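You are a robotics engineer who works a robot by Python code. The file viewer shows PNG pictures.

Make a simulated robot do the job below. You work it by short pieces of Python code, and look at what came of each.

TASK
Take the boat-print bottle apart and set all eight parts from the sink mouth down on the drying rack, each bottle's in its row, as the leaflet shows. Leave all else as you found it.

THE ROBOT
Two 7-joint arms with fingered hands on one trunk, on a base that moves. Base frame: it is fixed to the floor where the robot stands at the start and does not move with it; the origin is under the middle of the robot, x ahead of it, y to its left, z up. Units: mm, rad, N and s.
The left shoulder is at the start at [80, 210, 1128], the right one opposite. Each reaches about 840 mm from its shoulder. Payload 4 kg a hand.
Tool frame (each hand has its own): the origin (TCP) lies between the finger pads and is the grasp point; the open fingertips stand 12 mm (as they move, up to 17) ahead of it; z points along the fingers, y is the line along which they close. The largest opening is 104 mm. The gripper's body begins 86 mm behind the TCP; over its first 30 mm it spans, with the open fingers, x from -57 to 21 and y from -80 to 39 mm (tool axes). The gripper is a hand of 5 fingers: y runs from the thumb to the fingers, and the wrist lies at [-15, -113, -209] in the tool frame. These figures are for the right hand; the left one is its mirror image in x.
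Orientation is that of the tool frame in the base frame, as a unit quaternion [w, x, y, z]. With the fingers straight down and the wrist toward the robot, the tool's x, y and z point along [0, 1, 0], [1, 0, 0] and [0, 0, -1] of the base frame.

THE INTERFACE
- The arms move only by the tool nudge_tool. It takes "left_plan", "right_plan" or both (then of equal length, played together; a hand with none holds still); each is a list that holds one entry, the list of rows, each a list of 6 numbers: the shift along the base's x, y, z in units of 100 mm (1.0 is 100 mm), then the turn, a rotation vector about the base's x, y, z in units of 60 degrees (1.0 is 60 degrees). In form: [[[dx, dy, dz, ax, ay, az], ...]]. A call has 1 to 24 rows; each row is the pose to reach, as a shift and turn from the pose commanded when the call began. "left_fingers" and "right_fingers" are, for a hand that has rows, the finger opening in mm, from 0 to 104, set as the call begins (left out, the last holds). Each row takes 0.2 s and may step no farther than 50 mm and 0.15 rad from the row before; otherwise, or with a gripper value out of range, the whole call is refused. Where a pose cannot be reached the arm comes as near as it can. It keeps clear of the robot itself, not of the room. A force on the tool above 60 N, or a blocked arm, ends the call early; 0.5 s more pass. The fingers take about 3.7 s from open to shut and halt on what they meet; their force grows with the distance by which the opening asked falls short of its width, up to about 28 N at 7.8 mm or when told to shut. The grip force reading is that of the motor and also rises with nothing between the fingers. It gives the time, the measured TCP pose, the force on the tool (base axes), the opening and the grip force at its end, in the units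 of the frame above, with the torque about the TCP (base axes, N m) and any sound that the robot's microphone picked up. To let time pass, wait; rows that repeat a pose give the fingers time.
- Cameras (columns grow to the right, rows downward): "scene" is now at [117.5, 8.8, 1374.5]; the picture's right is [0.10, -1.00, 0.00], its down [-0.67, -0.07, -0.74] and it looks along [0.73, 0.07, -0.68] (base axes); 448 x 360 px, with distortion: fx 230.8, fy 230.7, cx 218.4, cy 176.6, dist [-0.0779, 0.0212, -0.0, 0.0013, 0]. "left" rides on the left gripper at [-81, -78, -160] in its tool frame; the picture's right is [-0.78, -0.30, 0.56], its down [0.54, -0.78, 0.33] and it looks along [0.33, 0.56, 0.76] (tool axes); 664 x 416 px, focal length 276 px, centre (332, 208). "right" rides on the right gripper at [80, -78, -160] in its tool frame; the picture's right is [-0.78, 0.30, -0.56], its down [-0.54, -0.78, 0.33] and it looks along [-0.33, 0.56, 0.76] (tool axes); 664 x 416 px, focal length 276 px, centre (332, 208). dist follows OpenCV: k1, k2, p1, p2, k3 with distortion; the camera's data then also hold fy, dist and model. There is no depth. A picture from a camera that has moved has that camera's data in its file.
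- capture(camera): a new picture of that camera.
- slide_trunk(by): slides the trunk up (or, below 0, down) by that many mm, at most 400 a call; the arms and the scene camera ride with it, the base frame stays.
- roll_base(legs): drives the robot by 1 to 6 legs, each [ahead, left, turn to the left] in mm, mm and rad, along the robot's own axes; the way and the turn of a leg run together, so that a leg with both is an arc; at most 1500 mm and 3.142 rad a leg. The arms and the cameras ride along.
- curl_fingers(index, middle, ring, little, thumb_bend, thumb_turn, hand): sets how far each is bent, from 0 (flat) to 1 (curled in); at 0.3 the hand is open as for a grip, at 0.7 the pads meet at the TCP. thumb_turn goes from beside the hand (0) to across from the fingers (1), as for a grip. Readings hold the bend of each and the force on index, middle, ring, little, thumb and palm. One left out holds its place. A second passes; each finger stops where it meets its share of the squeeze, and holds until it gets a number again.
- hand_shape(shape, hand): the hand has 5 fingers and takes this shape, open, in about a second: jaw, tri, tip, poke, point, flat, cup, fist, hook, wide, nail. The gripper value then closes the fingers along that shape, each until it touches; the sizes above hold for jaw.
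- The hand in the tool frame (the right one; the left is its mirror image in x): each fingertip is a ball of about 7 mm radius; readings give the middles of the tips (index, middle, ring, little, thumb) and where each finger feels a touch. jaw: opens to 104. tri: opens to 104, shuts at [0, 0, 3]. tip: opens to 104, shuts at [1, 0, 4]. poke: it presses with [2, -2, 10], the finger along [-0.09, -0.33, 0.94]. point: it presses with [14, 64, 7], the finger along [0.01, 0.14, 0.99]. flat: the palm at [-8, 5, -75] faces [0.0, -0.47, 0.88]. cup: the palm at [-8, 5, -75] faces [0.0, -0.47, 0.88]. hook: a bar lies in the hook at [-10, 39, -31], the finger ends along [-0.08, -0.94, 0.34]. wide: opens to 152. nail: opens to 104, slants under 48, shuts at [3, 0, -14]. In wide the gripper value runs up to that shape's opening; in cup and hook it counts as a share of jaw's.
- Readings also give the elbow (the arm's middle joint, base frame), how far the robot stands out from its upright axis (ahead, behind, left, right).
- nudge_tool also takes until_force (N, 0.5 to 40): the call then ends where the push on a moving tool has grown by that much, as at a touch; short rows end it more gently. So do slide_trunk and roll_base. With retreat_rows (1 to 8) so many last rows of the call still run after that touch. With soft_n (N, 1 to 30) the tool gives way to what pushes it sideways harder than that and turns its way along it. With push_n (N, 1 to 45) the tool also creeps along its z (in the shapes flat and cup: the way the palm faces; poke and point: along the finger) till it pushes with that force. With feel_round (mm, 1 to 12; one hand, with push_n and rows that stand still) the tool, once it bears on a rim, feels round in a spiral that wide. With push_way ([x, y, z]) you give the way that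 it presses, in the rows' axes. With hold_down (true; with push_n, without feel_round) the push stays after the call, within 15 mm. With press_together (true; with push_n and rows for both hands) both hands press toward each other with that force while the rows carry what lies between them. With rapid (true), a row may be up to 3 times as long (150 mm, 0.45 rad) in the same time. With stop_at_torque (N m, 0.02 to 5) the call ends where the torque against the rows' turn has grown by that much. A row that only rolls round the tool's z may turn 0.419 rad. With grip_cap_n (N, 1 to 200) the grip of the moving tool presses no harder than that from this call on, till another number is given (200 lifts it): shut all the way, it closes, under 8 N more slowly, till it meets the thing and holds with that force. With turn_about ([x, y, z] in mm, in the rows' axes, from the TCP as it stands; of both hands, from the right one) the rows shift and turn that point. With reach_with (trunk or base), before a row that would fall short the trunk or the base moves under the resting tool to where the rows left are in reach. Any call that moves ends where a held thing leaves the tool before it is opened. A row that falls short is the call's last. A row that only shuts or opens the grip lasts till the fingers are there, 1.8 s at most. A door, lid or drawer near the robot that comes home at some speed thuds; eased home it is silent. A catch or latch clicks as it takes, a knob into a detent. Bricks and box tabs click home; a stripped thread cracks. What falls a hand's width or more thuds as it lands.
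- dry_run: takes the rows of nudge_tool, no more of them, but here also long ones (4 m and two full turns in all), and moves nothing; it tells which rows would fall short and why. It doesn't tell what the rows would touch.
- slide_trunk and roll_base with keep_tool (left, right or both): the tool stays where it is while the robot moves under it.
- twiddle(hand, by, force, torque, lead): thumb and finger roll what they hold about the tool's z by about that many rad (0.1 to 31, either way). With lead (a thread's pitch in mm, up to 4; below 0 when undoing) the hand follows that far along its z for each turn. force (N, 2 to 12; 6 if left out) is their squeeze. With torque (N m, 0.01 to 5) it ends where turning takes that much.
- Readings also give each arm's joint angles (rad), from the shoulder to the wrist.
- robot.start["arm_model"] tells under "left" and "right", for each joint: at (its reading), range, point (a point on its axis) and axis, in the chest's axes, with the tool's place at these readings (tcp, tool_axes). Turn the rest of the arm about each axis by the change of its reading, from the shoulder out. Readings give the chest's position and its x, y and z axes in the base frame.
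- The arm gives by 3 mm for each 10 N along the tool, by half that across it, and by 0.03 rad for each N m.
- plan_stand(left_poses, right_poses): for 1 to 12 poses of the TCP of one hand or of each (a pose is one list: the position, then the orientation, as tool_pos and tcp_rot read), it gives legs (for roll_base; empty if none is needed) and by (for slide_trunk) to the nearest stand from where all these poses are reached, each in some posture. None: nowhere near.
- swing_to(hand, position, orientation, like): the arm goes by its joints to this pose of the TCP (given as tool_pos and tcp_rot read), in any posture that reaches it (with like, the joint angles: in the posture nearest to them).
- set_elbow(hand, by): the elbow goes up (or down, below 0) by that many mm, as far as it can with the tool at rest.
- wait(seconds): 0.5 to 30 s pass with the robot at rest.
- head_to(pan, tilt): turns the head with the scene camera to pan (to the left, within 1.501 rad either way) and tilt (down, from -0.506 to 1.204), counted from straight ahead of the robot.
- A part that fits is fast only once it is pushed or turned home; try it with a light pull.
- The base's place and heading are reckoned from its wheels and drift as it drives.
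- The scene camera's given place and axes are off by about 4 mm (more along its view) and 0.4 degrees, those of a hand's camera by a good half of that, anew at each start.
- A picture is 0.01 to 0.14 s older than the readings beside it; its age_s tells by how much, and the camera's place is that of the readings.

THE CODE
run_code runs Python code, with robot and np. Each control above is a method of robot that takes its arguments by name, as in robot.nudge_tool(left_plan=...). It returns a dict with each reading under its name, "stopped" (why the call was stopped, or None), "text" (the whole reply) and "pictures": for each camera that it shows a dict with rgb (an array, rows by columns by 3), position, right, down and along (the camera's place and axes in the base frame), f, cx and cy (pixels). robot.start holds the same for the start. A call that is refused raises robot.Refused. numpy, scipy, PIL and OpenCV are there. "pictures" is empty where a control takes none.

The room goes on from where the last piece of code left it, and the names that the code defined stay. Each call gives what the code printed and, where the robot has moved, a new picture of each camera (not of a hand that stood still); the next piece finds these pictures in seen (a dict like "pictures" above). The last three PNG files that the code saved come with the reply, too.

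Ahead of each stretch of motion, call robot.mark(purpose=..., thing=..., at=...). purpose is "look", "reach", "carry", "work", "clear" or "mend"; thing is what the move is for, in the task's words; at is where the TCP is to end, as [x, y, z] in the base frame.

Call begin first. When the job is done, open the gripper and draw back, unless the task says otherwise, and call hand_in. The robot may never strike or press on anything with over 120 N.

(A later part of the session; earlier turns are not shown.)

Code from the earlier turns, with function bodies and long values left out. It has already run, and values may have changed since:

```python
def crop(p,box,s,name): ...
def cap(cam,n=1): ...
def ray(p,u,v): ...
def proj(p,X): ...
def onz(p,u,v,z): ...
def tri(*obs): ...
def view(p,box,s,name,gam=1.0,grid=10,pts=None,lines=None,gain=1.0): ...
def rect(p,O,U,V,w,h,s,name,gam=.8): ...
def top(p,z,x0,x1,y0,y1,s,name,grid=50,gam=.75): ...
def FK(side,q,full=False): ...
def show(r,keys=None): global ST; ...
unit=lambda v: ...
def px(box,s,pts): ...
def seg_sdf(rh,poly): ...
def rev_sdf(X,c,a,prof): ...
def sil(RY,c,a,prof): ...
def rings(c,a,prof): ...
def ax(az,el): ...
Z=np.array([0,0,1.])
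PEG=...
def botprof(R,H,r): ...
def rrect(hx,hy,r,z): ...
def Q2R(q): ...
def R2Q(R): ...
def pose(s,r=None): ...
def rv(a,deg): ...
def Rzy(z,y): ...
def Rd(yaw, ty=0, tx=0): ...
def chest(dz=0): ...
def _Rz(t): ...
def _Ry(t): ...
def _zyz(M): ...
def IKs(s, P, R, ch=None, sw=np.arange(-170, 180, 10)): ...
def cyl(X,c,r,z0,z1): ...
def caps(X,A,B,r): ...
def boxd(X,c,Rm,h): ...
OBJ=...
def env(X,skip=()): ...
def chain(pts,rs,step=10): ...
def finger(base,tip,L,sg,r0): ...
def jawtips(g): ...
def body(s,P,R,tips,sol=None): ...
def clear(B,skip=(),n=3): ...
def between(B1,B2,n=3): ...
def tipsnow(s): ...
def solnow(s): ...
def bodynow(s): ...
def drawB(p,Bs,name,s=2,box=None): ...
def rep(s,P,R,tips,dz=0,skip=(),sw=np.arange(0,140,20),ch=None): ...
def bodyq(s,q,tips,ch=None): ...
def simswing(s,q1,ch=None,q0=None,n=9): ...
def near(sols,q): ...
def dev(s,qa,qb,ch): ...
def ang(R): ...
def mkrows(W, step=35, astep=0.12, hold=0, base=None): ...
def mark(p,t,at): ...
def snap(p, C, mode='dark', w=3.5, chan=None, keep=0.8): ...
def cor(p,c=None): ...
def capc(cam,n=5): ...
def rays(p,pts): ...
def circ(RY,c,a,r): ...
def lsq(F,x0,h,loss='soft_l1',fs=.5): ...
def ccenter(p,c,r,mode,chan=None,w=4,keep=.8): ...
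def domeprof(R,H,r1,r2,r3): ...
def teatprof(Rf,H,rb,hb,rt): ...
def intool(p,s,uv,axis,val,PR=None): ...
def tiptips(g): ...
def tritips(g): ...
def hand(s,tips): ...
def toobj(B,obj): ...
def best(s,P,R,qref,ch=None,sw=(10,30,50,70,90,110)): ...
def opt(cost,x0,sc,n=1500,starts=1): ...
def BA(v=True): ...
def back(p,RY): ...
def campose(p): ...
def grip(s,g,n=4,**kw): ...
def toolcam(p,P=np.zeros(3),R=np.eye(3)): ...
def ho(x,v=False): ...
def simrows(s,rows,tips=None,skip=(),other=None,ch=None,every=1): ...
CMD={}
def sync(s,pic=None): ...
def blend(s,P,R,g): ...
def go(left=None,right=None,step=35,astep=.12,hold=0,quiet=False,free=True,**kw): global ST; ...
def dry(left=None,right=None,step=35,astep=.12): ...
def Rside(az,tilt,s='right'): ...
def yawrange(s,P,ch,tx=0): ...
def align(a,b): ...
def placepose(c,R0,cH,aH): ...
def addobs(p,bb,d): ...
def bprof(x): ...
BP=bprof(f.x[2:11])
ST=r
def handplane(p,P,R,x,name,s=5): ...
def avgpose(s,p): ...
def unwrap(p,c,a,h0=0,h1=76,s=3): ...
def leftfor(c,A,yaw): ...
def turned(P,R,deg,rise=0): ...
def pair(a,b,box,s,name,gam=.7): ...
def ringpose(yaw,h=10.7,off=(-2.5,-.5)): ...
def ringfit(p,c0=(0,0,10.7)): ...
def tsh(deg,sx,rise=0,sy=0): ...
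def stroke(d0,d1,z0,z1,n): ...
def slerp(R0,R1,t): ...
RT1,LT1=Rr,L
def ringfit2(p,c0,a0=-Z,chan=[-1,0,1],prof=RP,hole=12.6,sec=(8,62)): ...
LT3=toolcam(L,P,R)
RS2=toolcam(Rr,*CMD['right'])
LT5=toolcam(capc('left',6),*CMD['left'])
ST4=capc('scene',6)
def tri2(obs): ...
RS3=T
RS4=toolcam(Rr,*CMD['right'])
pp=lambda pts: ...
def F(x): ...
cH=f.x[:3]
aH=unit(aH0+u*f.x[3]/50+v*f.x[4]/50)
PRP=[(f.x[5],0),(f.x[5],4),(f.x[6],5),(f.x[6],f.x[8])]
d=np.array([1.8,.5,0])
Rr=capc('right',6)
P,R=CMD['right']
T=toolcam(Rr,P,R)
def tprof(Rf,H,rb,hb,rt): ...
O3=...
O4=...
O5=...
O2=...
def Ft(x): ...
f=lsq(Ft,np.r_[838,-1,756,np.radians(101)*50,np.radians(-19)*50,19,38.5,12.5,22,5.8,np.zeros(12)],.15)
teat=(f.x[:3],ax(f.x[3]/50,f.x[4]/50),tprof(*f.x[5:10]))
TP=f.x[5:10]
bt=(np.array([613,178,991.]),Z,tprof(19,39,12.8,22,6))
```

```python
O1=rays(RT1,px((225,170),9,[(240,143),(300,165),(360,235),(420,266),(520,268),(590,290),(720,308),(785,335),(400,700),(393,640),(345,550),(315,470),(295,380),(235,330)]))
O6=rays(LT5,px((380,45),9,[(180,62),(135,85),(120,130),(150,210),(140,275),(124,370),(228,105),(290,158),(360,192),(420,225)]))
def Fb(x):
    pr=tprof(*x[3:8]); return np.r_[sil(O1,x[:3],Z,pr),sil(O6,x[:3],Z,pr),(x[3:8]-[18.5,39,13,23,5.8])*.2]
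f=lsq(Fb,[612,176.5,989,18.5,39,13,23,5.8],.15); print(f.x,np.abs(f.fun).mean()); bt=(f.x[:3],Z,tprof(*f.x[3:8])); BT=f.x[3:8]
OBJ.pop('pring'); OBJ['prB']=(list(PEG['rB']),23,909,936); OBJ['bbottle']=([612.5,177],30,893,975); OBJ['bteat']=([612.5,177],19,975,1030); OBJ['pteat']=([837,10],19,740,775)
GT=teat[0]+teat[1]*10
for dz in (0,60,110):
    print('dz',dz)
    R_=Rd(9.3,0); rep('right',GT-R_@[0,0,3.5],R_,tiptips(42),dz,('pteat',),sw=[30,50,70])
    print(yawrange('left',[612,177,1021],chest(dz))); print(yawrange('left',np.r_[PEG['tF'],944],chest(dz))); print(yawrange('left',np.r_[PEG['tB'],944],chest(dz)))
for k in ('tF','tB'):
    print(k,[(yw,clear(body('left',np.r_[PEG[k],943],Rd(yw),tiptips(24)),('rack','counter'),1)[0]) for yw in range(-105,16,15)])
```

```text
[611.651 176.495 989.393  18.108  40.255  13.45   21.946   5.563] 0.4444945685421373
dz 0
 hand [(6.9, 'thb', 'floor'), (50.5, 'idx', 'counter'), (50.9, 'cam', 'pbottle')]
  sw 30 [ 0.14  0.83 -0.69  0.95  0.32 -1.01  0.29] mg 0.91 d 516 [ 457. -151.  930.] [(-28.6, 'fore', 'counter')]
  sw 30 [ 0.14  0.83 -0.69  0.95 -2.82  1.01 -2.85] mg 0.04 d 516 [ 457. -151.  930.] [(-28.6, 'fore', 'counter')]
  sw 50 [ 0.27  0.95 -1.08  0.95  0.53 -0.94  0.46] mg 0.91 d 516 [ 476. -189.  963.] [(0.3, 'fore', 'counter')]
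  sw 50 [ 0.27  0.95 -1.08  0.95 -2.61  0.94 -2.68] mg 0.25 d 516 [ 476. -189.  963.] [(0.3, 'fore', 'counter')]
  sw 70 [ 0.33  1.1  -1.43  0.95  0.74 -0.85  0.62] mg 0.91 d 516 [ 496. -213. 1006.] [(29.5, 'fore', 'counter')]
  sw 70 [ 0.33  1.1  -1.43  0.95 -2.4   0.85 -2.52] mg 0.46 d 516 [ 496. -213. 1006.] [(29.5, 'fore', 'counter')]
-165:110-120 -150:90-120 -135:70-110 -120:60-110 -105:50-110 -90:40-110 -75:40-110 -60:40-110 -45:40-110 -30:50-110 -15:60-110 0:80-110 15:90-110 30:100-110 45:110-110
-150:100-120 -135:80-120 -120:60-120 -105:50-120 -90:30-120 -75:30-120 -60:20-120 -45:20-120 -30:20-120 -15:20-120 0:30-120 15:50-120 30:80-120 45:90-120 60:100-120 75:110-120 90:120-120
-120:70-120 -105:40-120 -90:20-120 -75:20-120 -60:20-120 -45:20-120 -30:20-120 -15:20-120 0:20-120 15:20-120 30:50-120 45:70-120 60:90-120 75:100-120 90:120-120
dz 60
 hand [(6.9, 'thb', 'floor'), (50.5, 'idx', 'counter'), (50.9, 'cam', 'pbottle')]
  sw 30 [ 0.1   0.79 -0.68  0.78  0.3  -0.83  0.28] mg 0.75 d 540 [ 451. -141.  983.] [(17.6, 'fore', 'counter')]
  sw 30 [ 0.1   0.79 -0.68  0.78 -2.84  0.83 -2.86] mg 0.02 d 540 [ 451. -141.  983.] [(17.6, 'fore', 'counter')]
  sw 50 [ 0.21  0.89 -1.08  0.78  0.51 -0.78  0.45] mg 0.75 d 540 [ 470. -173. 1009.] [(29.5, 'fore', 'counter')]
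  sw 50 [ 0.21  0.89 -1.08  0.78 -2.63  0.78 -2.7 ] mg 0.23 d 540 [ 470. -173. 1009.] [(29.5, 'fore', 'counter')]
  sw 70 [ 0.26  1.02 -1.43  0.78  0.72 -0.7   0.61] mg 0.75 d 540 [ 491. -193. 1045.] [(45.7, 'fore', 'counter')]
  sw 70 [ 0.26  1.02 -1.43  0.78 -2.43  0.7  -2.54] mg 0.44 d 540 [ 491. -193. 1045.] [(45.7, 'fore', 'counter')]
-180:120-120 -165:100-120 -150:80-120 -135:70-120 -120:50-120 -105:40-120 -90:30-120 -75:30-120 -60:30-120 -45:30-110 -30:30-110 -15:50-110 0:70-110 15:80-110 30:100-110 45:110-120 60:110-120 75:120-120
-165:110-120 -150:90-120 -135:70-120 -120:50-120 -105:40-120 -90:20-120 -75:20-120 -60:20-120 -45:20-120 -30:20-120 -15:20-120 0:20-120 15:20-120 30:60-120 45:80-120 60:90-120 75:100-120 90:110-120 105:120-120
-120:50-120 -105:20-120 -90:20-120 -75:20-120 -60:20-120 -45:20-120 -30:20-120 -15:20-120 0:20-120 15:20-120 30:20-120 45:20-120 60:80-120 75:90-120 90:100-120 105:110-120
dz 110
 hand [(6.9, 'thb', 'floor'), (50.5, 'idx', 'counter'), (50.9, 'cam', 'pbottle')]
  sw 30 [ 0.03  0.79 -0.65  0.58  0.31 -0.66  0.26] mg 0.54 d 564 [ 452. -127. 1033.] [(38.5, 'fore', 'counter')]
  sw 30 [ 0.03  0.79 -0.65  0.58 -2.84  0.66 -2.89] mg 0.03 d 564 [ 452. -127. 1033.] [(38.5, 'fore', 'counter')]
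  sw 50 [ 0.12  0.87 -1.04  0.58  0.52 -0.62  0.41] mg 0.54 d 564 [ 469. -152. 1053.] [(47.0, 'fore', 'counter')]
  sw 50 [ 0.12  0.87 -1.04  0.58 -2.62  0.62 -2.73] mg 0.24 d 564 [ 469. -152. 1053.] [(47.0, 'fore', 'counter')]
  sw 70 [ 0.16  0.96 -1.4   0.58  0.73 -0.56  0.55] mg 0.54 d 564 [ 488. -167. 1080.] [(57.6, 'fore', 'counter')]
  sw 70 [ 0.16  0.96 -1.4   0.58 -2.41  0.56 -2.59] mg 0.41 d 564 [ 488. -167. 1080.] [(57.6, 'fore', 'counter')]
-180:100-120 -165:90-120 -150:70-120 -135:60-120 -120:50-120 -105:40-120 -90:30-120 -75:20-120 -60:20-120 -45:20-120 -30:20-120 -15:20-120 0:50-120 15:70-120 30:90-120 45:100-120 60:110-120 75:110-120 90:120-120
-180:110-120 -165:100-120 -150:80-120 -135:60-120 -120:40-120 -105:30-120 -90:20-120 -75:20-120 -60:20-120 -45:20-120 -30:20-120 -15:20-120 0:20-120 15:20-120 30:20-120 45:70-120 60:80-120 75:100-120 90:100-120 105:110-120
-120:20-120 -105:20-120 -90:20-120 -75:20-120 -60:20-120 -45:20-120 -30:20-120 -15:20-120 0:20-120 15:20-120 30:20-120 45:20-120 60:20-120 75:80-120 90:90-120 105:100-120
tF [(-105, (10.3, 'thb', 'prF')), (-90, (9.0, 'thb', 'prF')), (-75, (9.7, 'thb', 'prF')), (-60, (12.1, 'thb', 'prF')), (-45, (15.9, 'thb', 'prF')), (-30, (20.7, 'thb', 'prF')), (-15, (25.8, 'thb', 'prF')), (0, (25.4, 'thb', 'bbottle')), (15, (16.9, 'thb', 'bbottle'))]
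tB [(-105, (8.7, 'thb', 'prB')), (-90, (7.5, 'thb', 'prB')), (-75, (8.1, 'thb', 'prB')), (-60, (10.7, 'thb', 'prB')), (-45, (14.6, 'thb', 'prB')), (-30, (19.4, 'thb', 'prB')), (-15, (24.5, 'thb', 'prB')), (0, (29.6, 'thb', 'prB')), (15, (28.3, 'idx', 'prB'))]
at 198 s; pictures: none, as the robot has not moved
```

```python
mark('clear','plain bottle ring',CMD['right'][0]+[0,0,100])
r=grip('right',52,n=1)
if r['right_finger_gap']>47:
    r=robot.slide_trunk(by=100); show(r); print(r['chest position'])
    for s in ('left','right'):
        CMD[s]=(CMD[s][0]+[0,0,100],CMD[s][1]); print(pose(s)[0]-CMD[s][0]); blend(s,*pose(s),.5)
RTt=Rd(9.3,0); PTt=GT-RTt@[0,0,3.8]
RLb=Rd(-35); GB=bt[0]+Z*29; PLb=GB-RLb@[0,0,3.8]
P,R=CMD['right']; Pl,Rl=CMD['left']
WR=[([770,170,1015],slerp(R,RTt,.15)),([820,45,950],slerp(R,RTt,.75)),(PTt+[0,0,95],RTt),(PTt+[0,0,45],RTt)]
WL=[(Pl+[2,-20,-3],Rl),([600,260,1110],Rd(-40)),(PLb+[0,10,50],RLb),(PLb+[0,0,30],RLb)]
rows=dry(left=WL,right=WR,step=[42,42,42,25],astep=.17); simrows('right',rows['right'],every=2); simrows('left',rows['left'],tips=tiptips(100),every=2)
print([between(body('left',*a,tiptips(100)),body('right',*b,tiptips(50)),1)[0][0] for a,b in zip(rows['left'],rows['right'])])
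```

```text
stopped: None t 199.8
right pos [746.0, 300.9, 926.1] rot [0.23, -0.339, 0.908, 0.089] F [0.2, -0.1, 0.6] T [-0.01, 0.02, 0.01] gap 51.8 grip 0.1 ff [0.0, 0.0, 0.1, 0.1, 0.0, 0.0] q [-0.278, 1.372, -0.955, 0.511, 1.634, -1.274, -1.836] elb [532.4, -45.0, 1075.8]
{'left_mean force': [0.35, -0.11, -0.12], 'right_mean force': [-0.09, -0.02, 0.34], "right joints allow a turn about the tool's z of": [2.793, -0.349]}
[[0.0, 32.7, 4.5], [-9.2, -4.6, -46.7], [-25.0, -6.4, -57.0], [-36.7, -8.5, -62.7], [0.3, -34.3, 3.3]]
stopped: None t 201.8
left pos [583.8, 374.7, 1153.9] rot [-0.001, 0.924, 0.382, -0.001] F [-0.1, 0.3, -0.2] T [-0.02, 0.02, 0.05] gap 51.7 grip 0.1 ff [0.0, 0.0, 0.0, 0.1, 0.0, 0.0] q [1.461, 1.696, -1.194, 1.864, 2.009, -1.276, -0.319] elb [264.6, 610.5, 1277.6]
right pos [746.8, 301.2, 1024.7] rot [0.23, -0.339, 0.908, 0.089] F [0.2, 0.9, -0.4] T [0.01, -0.02, -0.02] gap 51.9 grip 0.0 ff [0.0, 0.0, 0.0, 0.0, 0.1, 0.0] q [-0.272, 1.37, -0.969, 0.52, 1.644, -1.269, -1.834] elb [535.2, -45.9, 1175.5]
[173.3, 101.6, 1245.3]
[ 0.18  -0.13  -2.565]
[ 0.7  0.2 -1.5]
18 rows: ['every row is in reach']
0 [ 752.  268. 1023.] sw 55 [-0.16  1.33 -1.    0.65  1.65 -1.25 -1.75] dq 0.13 mg 0.61 [(73.2, 'idx', 'pcF'), (76.0, 'idx', 'pcB3')] 
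2 [ 764.  203. 1018.] sw 55 [ 0.05  1.26 -1.03  0.86  1.63 -1.22 -1.59] dq 0.10 mg 0.79 [(74.0, 'thb', 'leaflet'), (85.5, 'idx', 'prB')] 
4 [ 776.  154. 1007.] sw 55 [ 0.2   1.2  -1.06  1.    1.56 -1.13 -1.37] dq 0.16 mg 0.87 [(79.6, 'idx', 'leaflet'), (92.3, 'idx', 'rack')] 
6 [789. 123. 991.] sw 55 [ 0.3   1.14 -1.1   1.1   1.4  -1.02 -1.02] dq 0.18 mg 0.99 [(62.6, 'idx', 'leaflet'), (83.3, 'idx', 'counter')] 
8 [801.  92. 974.] sw 55 [ 0.36  1.1  -1.13  1.17  1.2  -0.95 -0.64] dq 0.19 mg 1.06 [(69.2, 'idx', 'leaflet'), (80.0, 'idx', 'counter')] 
10 [814.  61. 958.] sw 55 [ 0.39  1.07 -1.15  1.19  0.99 -0.94 -0.26] dq 0.19 mg 1.07 [(85.4, 'idx', 'leaflet'), (94.9, 'idx', 'counter')] 
12 [824.  36. 926.] sw 55 [ 0.38  1.04 -1.17  1.14  0.8  -0.94  0.08] dq 0.15 mg 1.07 [(89.6, 'idx', 'counter'), (91.2, 'thb', 'pbottle')] 
14 [833.  18. 877.] sw 55 [ 0.33  0.99 -1.18  1.02  0.64 -0.92  0.37] dq 0.14 mg 0.98 [(61.3, 'idx', 'counter'), (76.9, 'thb', 'pbottle')] 
16 [837.   9. 828.] sw 55 [ 0.27  0.95 -1.18  0.87  0.57 -0.84  0.5 ] dq 0.07 mg 0.84 [(42.8, 'idx', 'pteat'), (52.1, 'idx', 'counter')] 
17 [837.   9. 803.] sw 55 [ 0.24  0.93 -1.18  0.8   0.56 -0.77  0.49] dq 0.07 mg 0.76 [(19.6, 'idx', 'pteat'), (51.2, 'idx', 'counter')] 
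0 [ 584.  370. 1154.] sw 85 [ 1.45  1.73 -1.22  1.86  2.03 -1.25 -0.32] dq 0.03 mg 0.41 [(169.6, 'idx', 'pcF'), (172.7, 'idx', 'bteat')] 
2 [ 585.  360. 1153.] sw 85 [ 1.43  1.72 -1.21  1.88  2.   -1.24 -0.28] dq 0.02 mg 0.44 [(164.5, 'idx', 'bteat'), (169.2, 'idx', 'pcF')] 
4 [ 587.  343. 1147.] sw 85 [ 1.39  1.71 -1.22  1.91  1.95 -1.22 -0.2 ] dq 0.06 mg 0.45 [(148.9, 'idx', 'bteat'), (166.0, 'idx', 'pcF')] 
6 [ 591.  319. 1136.] sw 85 [ 1.33  1.69 -1.24  1.95  1.86 -1.19 -0.08] dq 0.06 mg 0.47 [(126.5, 'idx', 'bteat'), (162.0, 'idx', 'pcF')] 
8 [ 595.  296. 1126.] sw 85 [ 1.25  1.67 -1.26  1.99  1.76 -1.17  0.05] dq 0.06 mg 0.49 [(105.3, 'idx', 'bteat'), (149.4, 'idx', 'bbottle')] 
10 [ 598.  272. 1115.] sw 85 [ 1.17  1.65 -1.28  2.01  1.66 -1.16  0.18] dq 0.06 mg 0.51 [(86.0, 'idx', 'bteat'), (133.6, 'idx', 'bbottle')] 
12 [ 603.  242. 1101.] sw 85 [ 1.06  1.62 -1.32  2.03  1.52 -1.16  0.34] dq 0.10 mg 0.53 [(64.5, 'idx', 'bteat'), (115.6, 'idx', 'bbottle')] 
14 [ 609.  205. 1082.] sw 85 [ 0.91  1.58 -1.38  2.04  1.35 -1.17  0.54] dq 0.10 mg 0.53 [(46.2, 'idx', 'bteat'), (96.6, 'idx', 'bbottle')] 
16 [ 612.  181. 1062.] sw 85 [ 0.82  1.55 -1.44  2.03  1.23 -1.17  0.65] dq 0.04 mg 0.54 [(37.8, 'idx', 'bteat'), (79.7, 'idx', 'bbottle')] 
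17 [ 612.  176. 1052.] sw 85 [ 0.8   1.53 -1.47  2.03  1.19 -1.15  0.67] dq 0.04 mg 0.54 [(34.7, 'idx', 'bteat'), (71.0, 'thb', 'bbottle')] 
[99.6, 119.7, 141.5, 163.6, 167.6, 172.0, 177.7, 184.7, 184.8, 167.4, 150.7, 136.2, 115.9, 99.9, 90.4, 89.0, 92.6, 98.0]
at 202 s; pictures: scene, right, left
```

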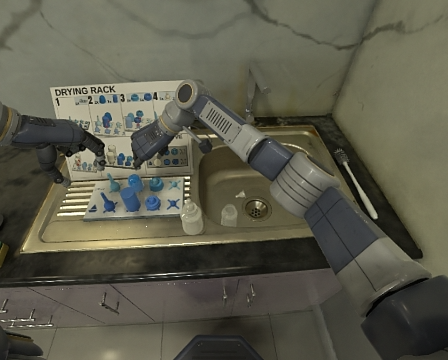

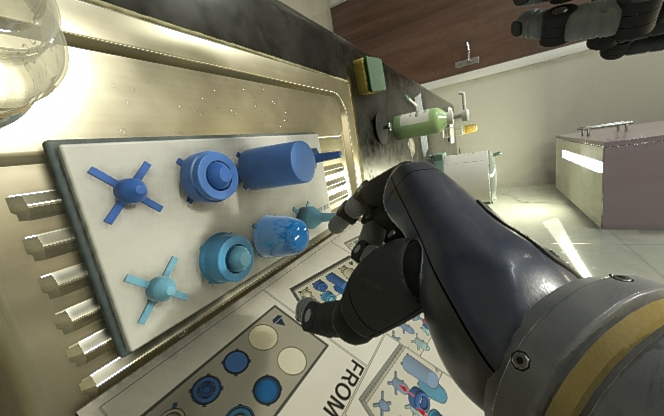

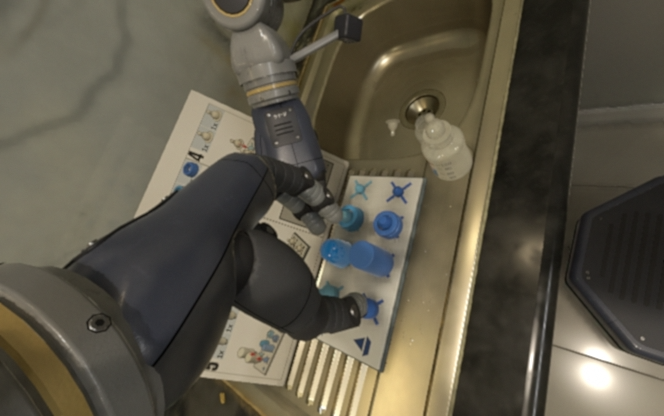

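```python
RK3=toolcam(capc('right',5),*CMD['right'])
mark('reach','boat bottle teat',PLb)
robot.hand_shape(shape='tip',hand='left')
WR=[([770,170,1015],slerp(R,RTt,.15)),([820,45,950],slerp(R,RTt,.75)),(PTt+[0,0,80],RTt),(PTt+[0,0,28],RTt),(PTt,RTt)]
WL=[(Pl+[2,-20,-3],Rl),([600,260,1110],Rd(-40)),(PLb+[0,10,50],RLb),(PLb+[0,0,22],RLb),(PLb,RLb)]
r=go(left=WL,right=WR,step=[42,42,42,27,10],astep=.17,rapid=True,left_fingers=28,right_fingers=44); print(r['left_fingertips'],r['right_fingertips'])
L=toolcam(capc('left',6),*CMD['left']); Rr=toolcam(capc('right',6),*CMD['right']); S=capc('scene',6)
def tipsW(s,idx=(0,4)): P,R=CMD[s]; return np.array(ST[s+'_fingertips'])[list(idx)]@R.T+P
print(tipsW('left'),GB,tipsW('right'),GT)
view(L,(290,200,410,320),8,'a.png',gam=1.0,grid=10,lines=rings(*bt)[::3],pts=tipsW('left'))
view(Rr,(260,200,380,320),8,'b.png',gam=.7,grid=10,lines=rings(*teat)[::3],pts=tipsW('right'))
u_,v_=proj(S,GB)[0].astype(int); view(S,(u_-25,v_-25,u_+25,v_+25),16,'c.png',gam=.9,grid=10,lines=rings(*bt)[::3],pts=tipsW('left'))
```

```text
stopped: None t 208.3
left pos [612.4, 175.6, 1021.9] rot [0.0, 0.888, 0.461, -0.001] F [-0.6, -0.8, 1.0] T [0.02, 0.0, -0.02] gap 29.1 grip 0.1 ff [0.0, 0.0, 0.0, 0.0, 0.1, 0.0] q [0.808, 1.595, -1.651, 2.035, 1.126, -0.981, 0.761] elb [442.1, 542.3, 1257.3]
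right pos [837.9, 7.4, 758.6] rot [0.001, 0.647, 0.763, -0.001] F [0.8, 0.2, -0.5] T [-0.02, 0.01, -0.04] gap 44.9 grip 0.1 ff [0.1, 0.0, 0.0, 0.0, 0.0, 0.0] q [0.152, 0.864, -1.073, 0.646, 0.499, -0.654, 0.44] elb [467.9, -160.1, 1046.8]
{"left joints allow a turn about the tool's z of": [3.491, -2.443], "right joints allow a turn about the tool's z of": [0.873, -0.698]}
[[-0.7, 19.5, 3.9], [9.3, -4.4, -47.4], [24.9, -7.3, -54.7], [36.9, -9.0, -61.5], [0.3, -22.4, 3.0]] [[0.0, 29.4, 3.6], [-9.2, -4.6, -46.7], [-25.3, -6.6, -55.5], [-36.4, -8.2, -61.5], [0.7, -30.2, 3.3]]
[[ 627.438  164.457 1018.2  ]
 [ 593.706  189.332 1019.111]] [ 611.651  176.495 1018.393] [[866.325  13.02  754.37 ]
 [807.4     4.046 754.674]] [837.063   8.622 753.903]
at 208 s; pictures: scene, right, left, a.png, b.png, c.png
```

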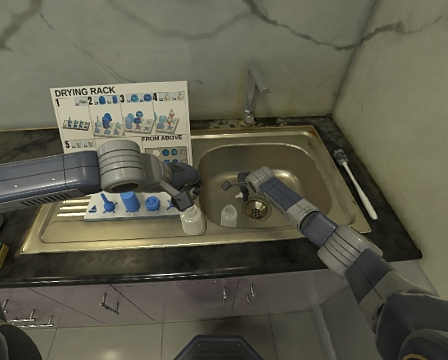

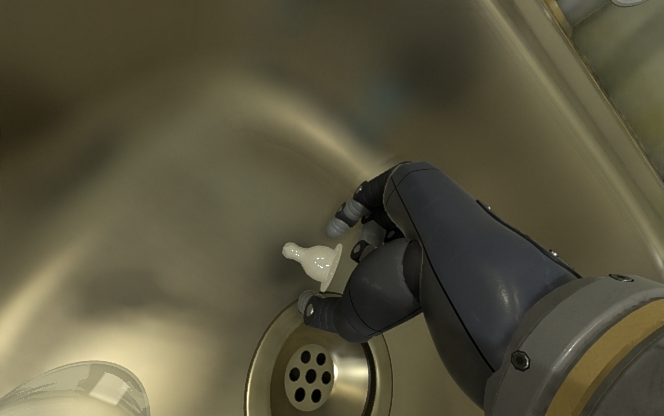

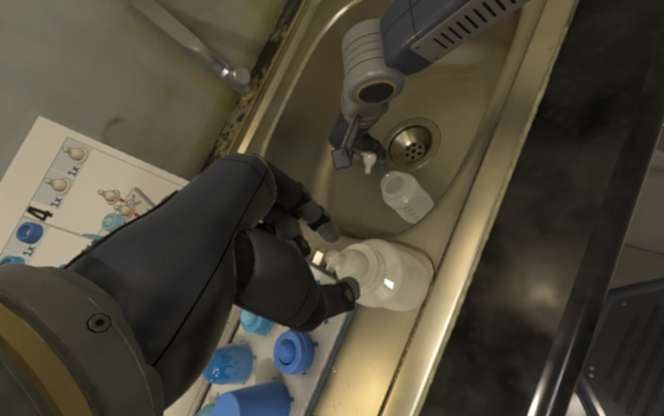

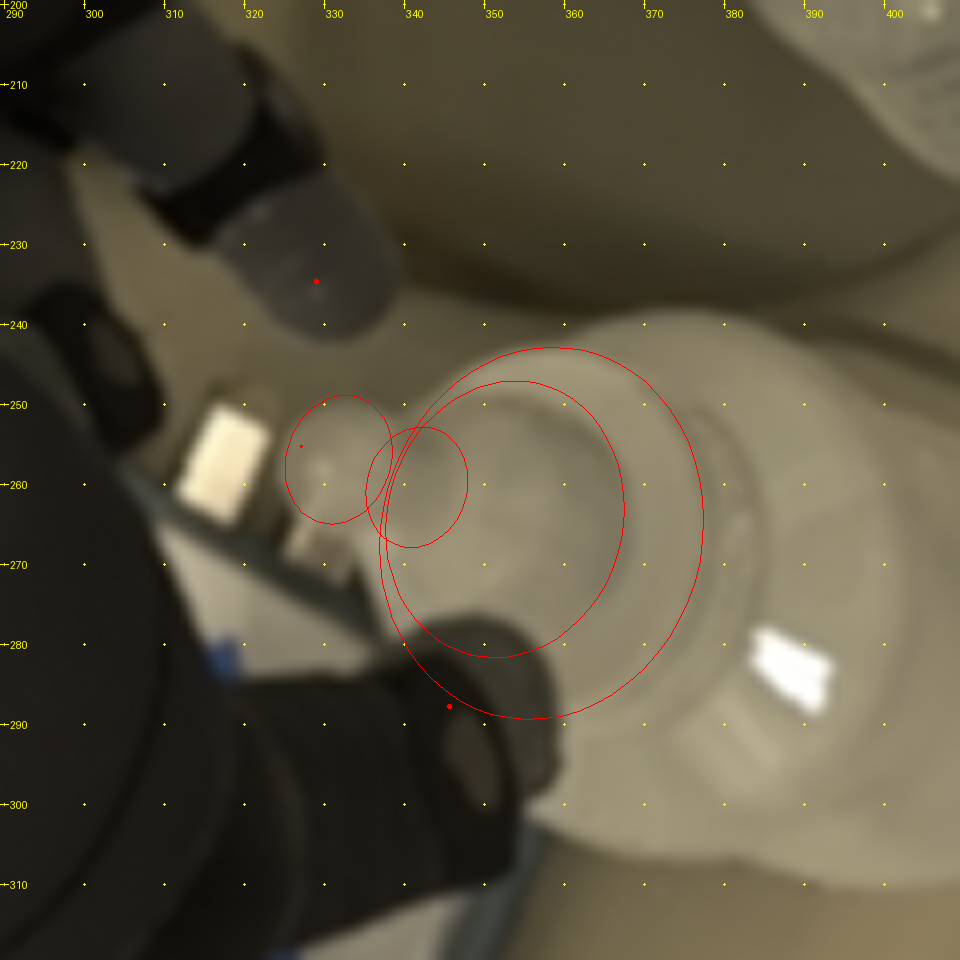

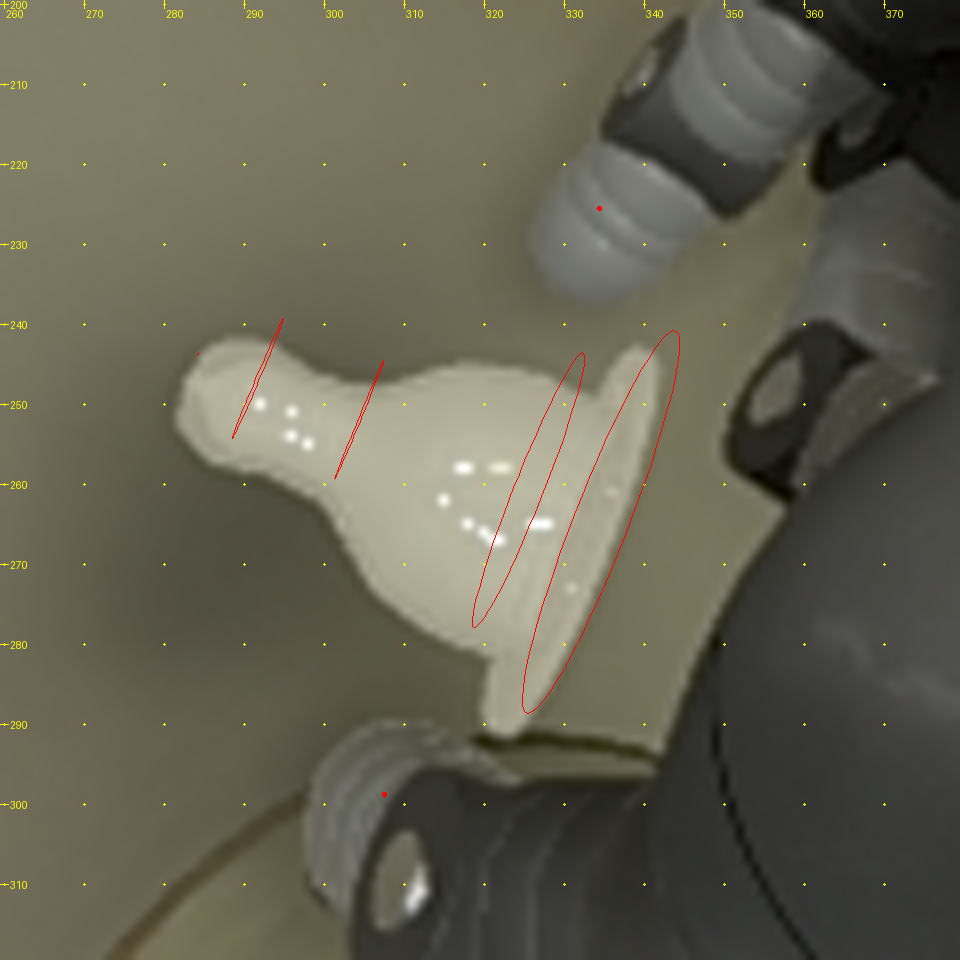

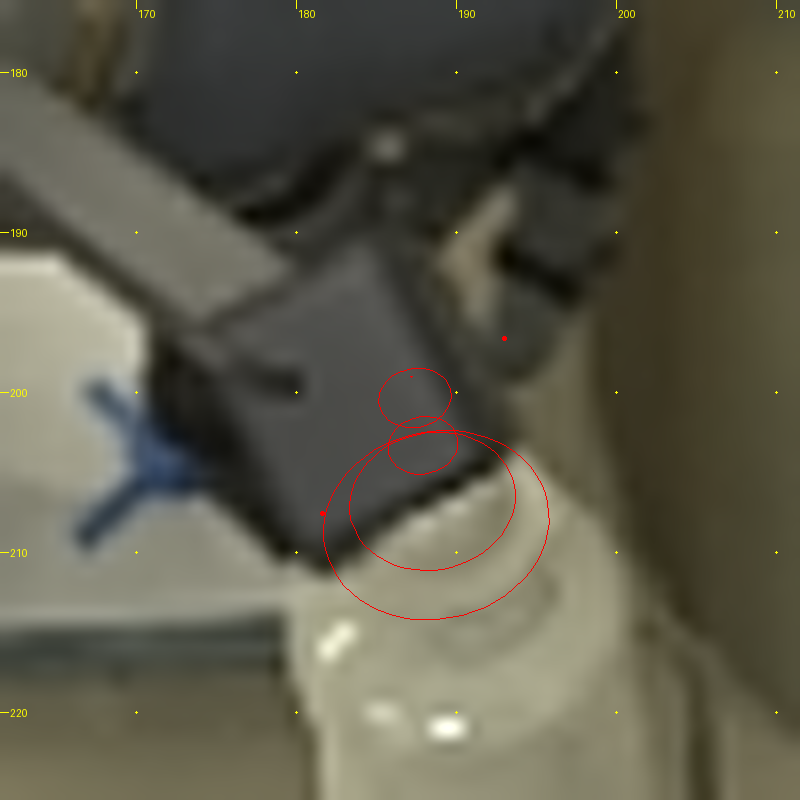

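```python
Pl,Rl=CMD['left']; P,R=CMD['right']
r=go(left=[(Pl+Rl@[.3,.4,0],Rl)],right=[(P+R@[.7,-2.2,.8],R)],hold=5,free=False,left_fingers=0,right_fingers=0,grip_cap_n=5); print(r['left_fingertips'],r['right_fingertips'])
L=toolcam(capc('left',6),*CMD['left']); Rr=toolcam(capc('right',6),*CMD['right'])
view(L,(290,200,410,320),8,'a.png',gam=1.0,grid=10,lines=rings(*bt)[::3],pts=tipsW('left'))
view(Rr,(260,200,380,320),8,'b.png',gam=.7,grid=10,pts=tipsW('right'))
```

```text
stopped: None t 210.0
left pos [612.4, 175.5, 1021.9] rot [0.0, 0.888, 0.461, -0.001] F [0.3, -0.9, 0.4] T [-0.02, 0.0, 0.0] gap 6.9 grip 5.0 ff [4.4, 0.0, 0.0, 0.0, 4.2, 0.0] q [0.808, 1.595, -1.651, 2.035, 1.126, -0.981, 0.763] elb [442.1, 542.3, 1257.3]
right pos [835.2, 8.9, 757.5] rot [0.001, 0.647, 0.763, -0.001] F [0.6, 0.0, -0.2] T [-0.02, 0.0, 0.0] gap 19.9 grip 4.8 ff [3.7, 0.1, 0.0, 0.1, 3.7, 0.0] q [0.154, 0.859, -1.073, 0.653, 0.492, -0.654, 0.447] elb [466.6, -161.2, 1040.9]
{'left_mean force': [-0.19, 0.11, -0.09], 'left_touch': [[0.0, 2.3, 3.9], None, None, None, [1.0, -7.5, 3.0]], 'right_mean force': [0.16, -0.17, 0.12], 'right_touch': [[-0.5, 10.9, 4.5], None, None, None, [-0.3, -12.6, 2.6]], "left joints allow a turn about the tool's z of": [3.491, -2.443], "right joints allow a turn about the tool's z of": [0.873, -0.698]}
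[[-1.1, 7.8, 4.2], [9.3, -4.8, -51.1], [25.6, -7.4, -59.7], [36.1, -7.9, -65.8], [-0.2, -13.4, 2.9]] [[0.8, 16.0, 3.3], [-8.8, -4.7, -49.1], [-24.6, -7.0, -58.2], [-36.1, -7.6, -62.8], [-0.1, -17.7, 3.2]]
at 210 s; pictures: scene, right, left, a.png, b.png
```

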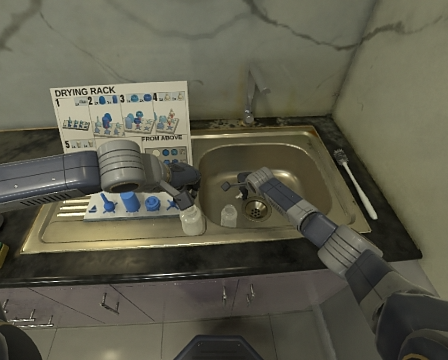

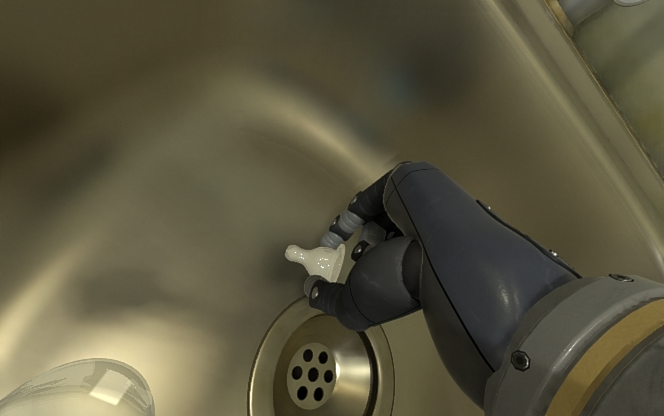

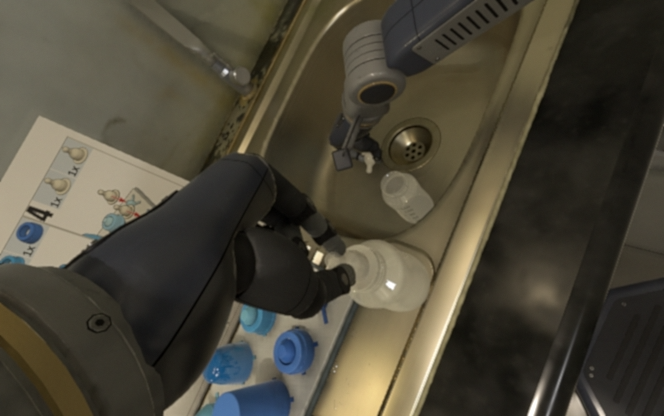

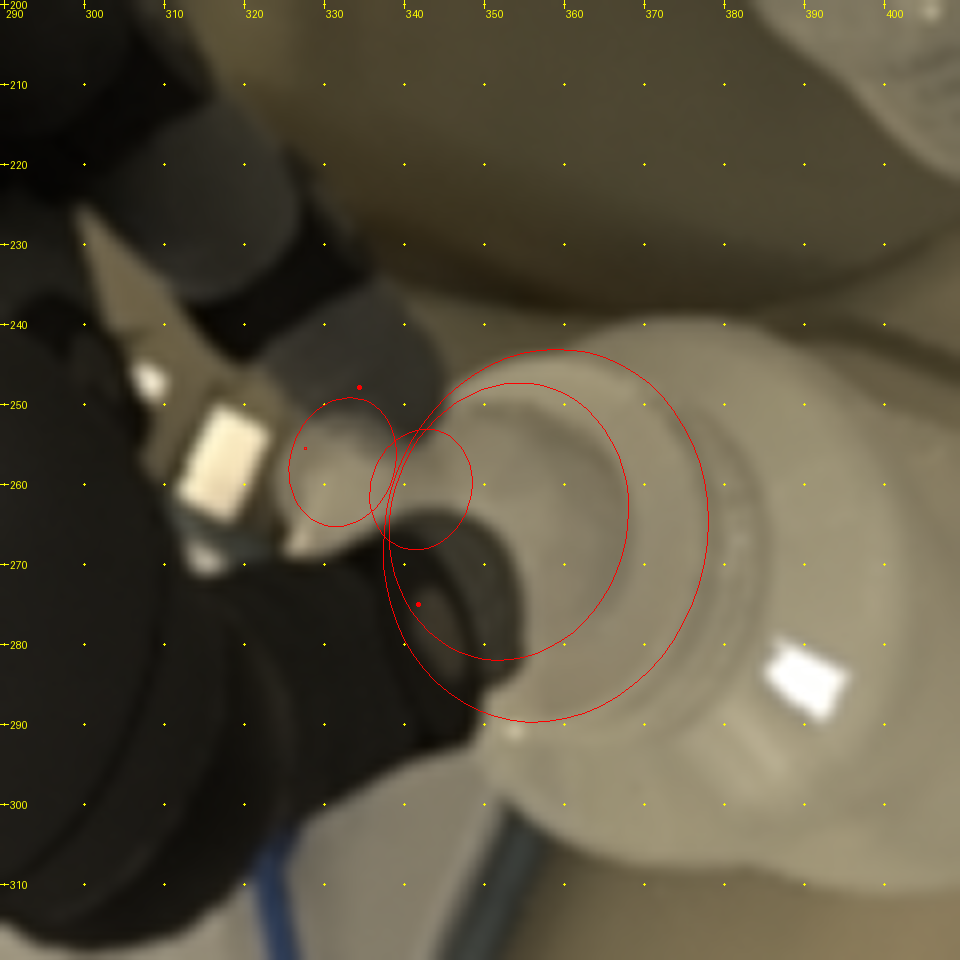

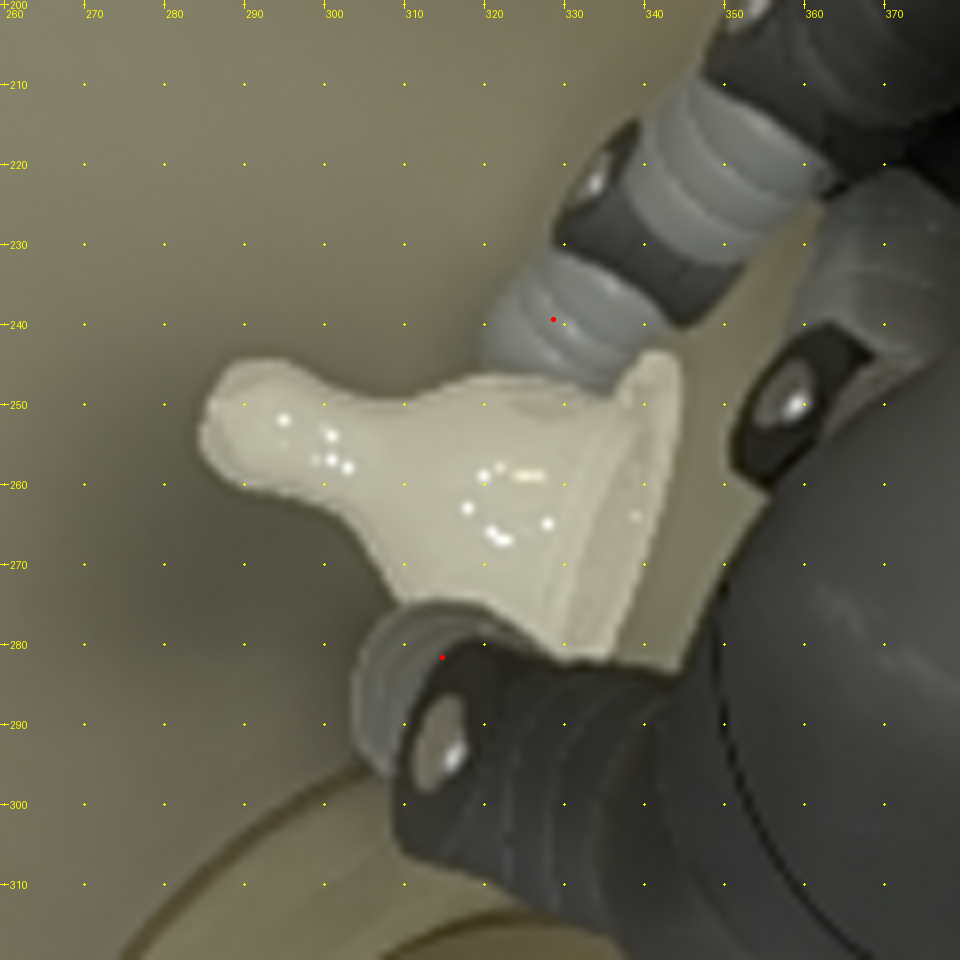

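```python
mark('carry','boat bottle teat',np.r_[PEG['tF'],945])
Pl,Rl=CMD['left']; P,R=CMD['right']
r=go(left=[(Pl+[0,0,16],Rl)],right=[(P+[0,0,22],R)],step=5.5); print(r['left_fingertips'],r['right_fingertips'])
L=toolcam(capc('left',6),*CMD['left']); Rr=toolcam(capc('right',6),*CMD['right']); S=capc('scene',6)
view(L,(310,220,420,320),9,'a.png',gam=1.6,gain=1.5,grid=10)
view(Rr,(270,220,360,300),11,'b.png',gam=.7,grid=10)
u_,v_=proj(S,GB)[0].astype(int); view(S,(u_-25,v_-25,u_+25,v_+35),14,'c.png',gam=.9,grid=10)
```

```text
stopped: None t 211.3
left pos [612.1, 174.4, 1037.9] rot [0.0, 0.888, 0.461, -0.001] F [0.6, -0.7, -0.4] T [0.01, -0.01, -0.08] gap 6.8 grip 5.3 ff [4.2, 0.1, 0.0, 0.0, 4.1, 0.0] q [0.808, 1.625, -1.604, 2.039, 1.182, -1.007, 0.747] elb [443.2, 539.6, 1264.5]
right pos [834.8, 8.3, 779.8] rot [0.001, 0.647, 0.762, -0.001] F [0.6, -0.1, 0.2] T [0.02, 0.0, 0.04] gap 18.4 grip 4.7 ff [4.5, 0.0, 0.1, 0.0, 4.4, 0.0] q [0.19, 0.864, -1.07, 0.74, 0.48, -0.73, 0.45] elb [465.9, -169.8, 1045.3]
{'left_touch': [[-0.5, 3.3, 3.3], None, None, None, [1.1, -7.1, 2.8]], 'right_touch': [[0.6, 11.1, 3.9], None, None, None, [-0.7, -11.8, 2.5]], "left joints allow a turn about the tool's z of": [3.491, -2.443], "right joints allow a turn about the tool's z of": [1.047, -0.873]}
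[[-1.1, 7.8, 4.2], [7.9, -2.1, -56.9], [24.6, -6.1, -63.1], [36.8, -5.9, -68.9], [0.4, -11.6, 3.2]] [[0.7, 16.5, 4.1], [-7.5, -1.6, -57.0], [-24.5, -5.6, -63.8], [-36.8, -6.2, -69.0], [-0.1, -17.7, 3.2]]
at 211 s; pictures: scene, right, left, a.png, b.png, c.png
```

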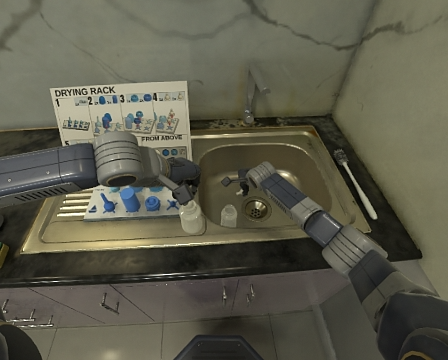

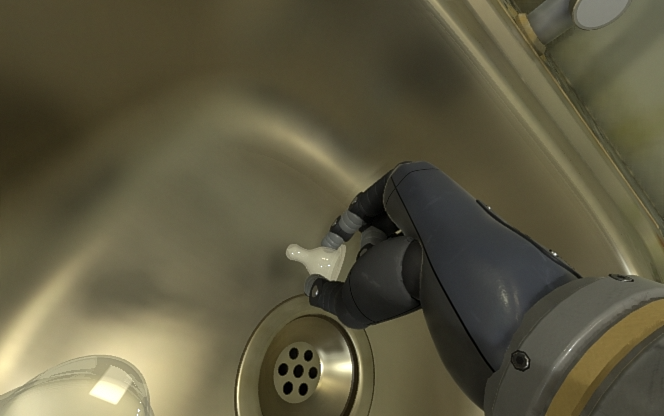

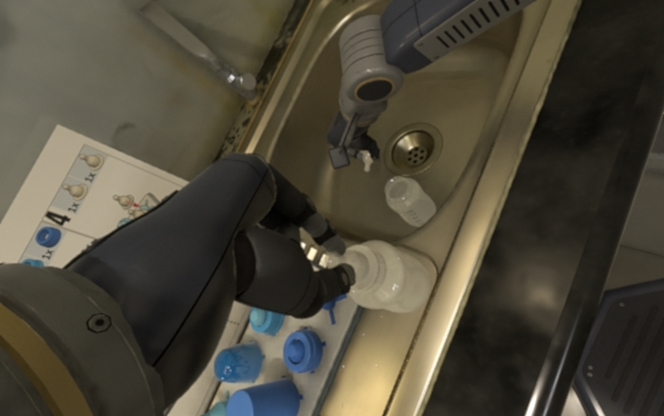

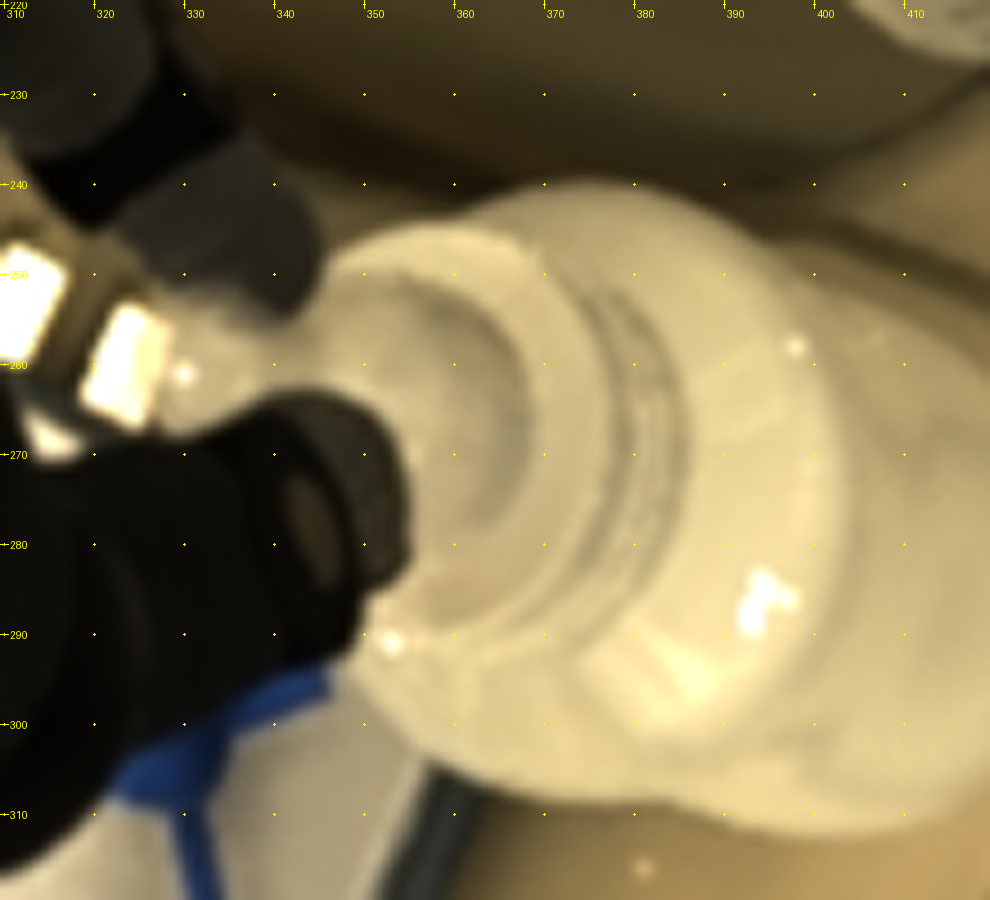

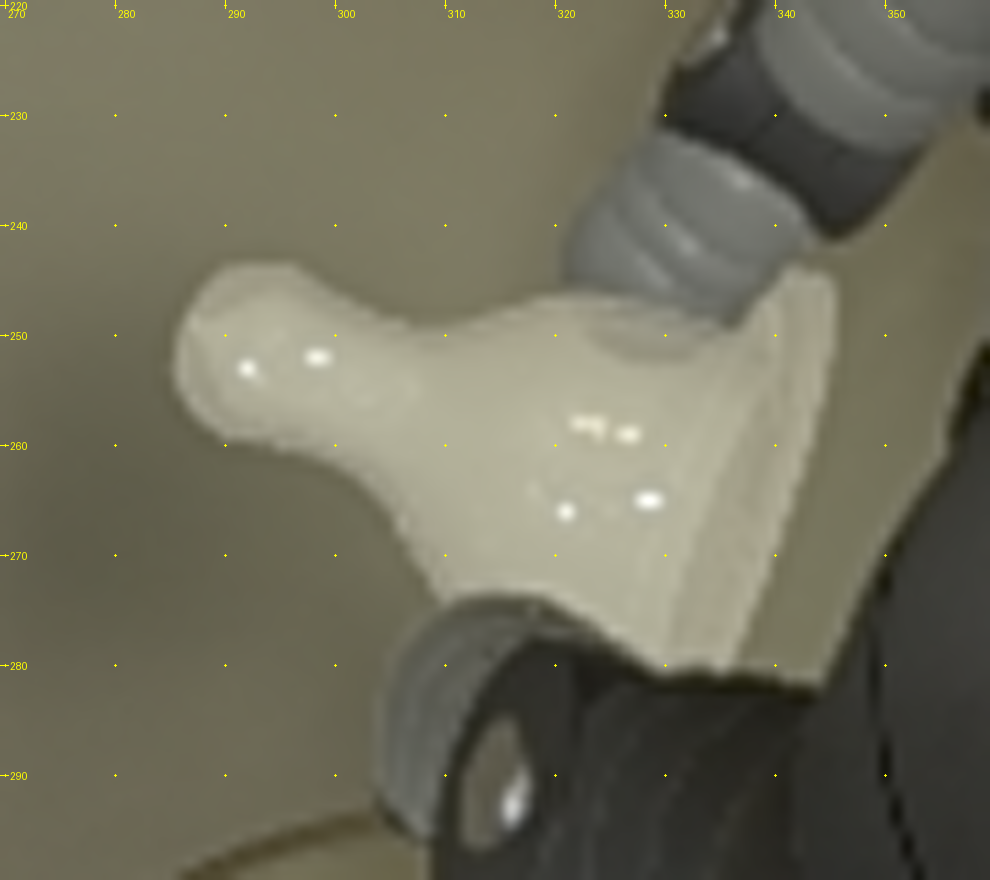

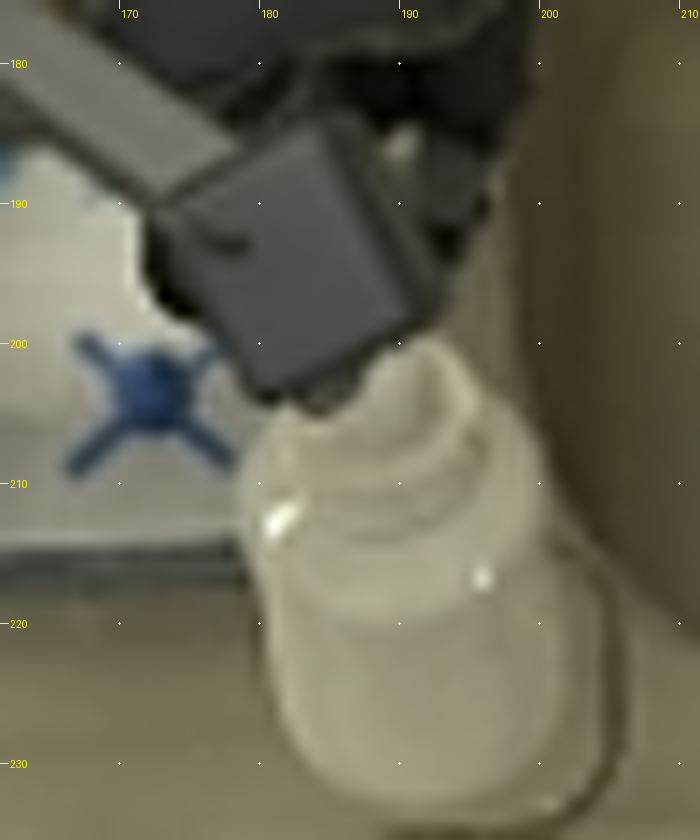

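```python
RTH=toolcam(Rr if 0 else capc('right',6))
Pl,Rl=CMD['left']
mark('mend','boat bottle teat',Pl+[0,0,-16])
r=go(left=[(Pl+[0,0,-17],Rl)],step=4.3,free=False,until_force=1.8); print(r['left_fingertips'])
L=toolcam(capc('left',6),*CMD['left']); S=capc('scene',6); print(campose(L)[0])
view(L,(310,220,450,320),7,'a.png',gam=1.6,gain=1.5,grid=10,lines=rings([612,176.5,894],Z,BP[:7])[1::4])
```

```text
left resync, off by [-0.7 -1.5  0.1]
stopped: stopped in row 4 (left hand): the force on the tool changed by as much as was asked; the commanded pose now lies on the row's line, as far along as the tool got t 213.0
left pos [611.6, 174.2, 1021.1] rot [0.0, 0.888, 0.461, -0.001] F [-0.4, 0.0, 2.1] T [0.0, 0.01, 0.0] gap 6.8 grip 5.7 ff [4.2, 0.0, 0.0, 0.0, 4.3, 0.1] q [0.808, 1.585, -1.648, 2.037, 1.119, -0.99, 0.759] elb [441.0, 539.6, 1252.9]
{'left_touch': [[-0.5, 3.3, 4.2], None, None, None, [0.5, -6.8, 3.4]], 'right_touch': [[-0.1, 11.0, 3.1], None, None, None, [-0.1, -11.7, 2.8]], "left joints allow a turn about the tool's z of": [3.491, -2.443], 'stopped in row 4 (left hand)': "the force on the tool changed by as much as was asked; the commanded pose now lies on the row's line, as far along as the tool got"}
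[[-1.1, 7.8, 4.2], [7.9, -2.1, -56.9], [24.6, -6.1, -63.1], [36.8, -5.9, -68.9], [0.4, -11.6, 3.2]]
[ 611.6  174.2 1021.1]
at 213 s; pictures: scene, left, a.png
```

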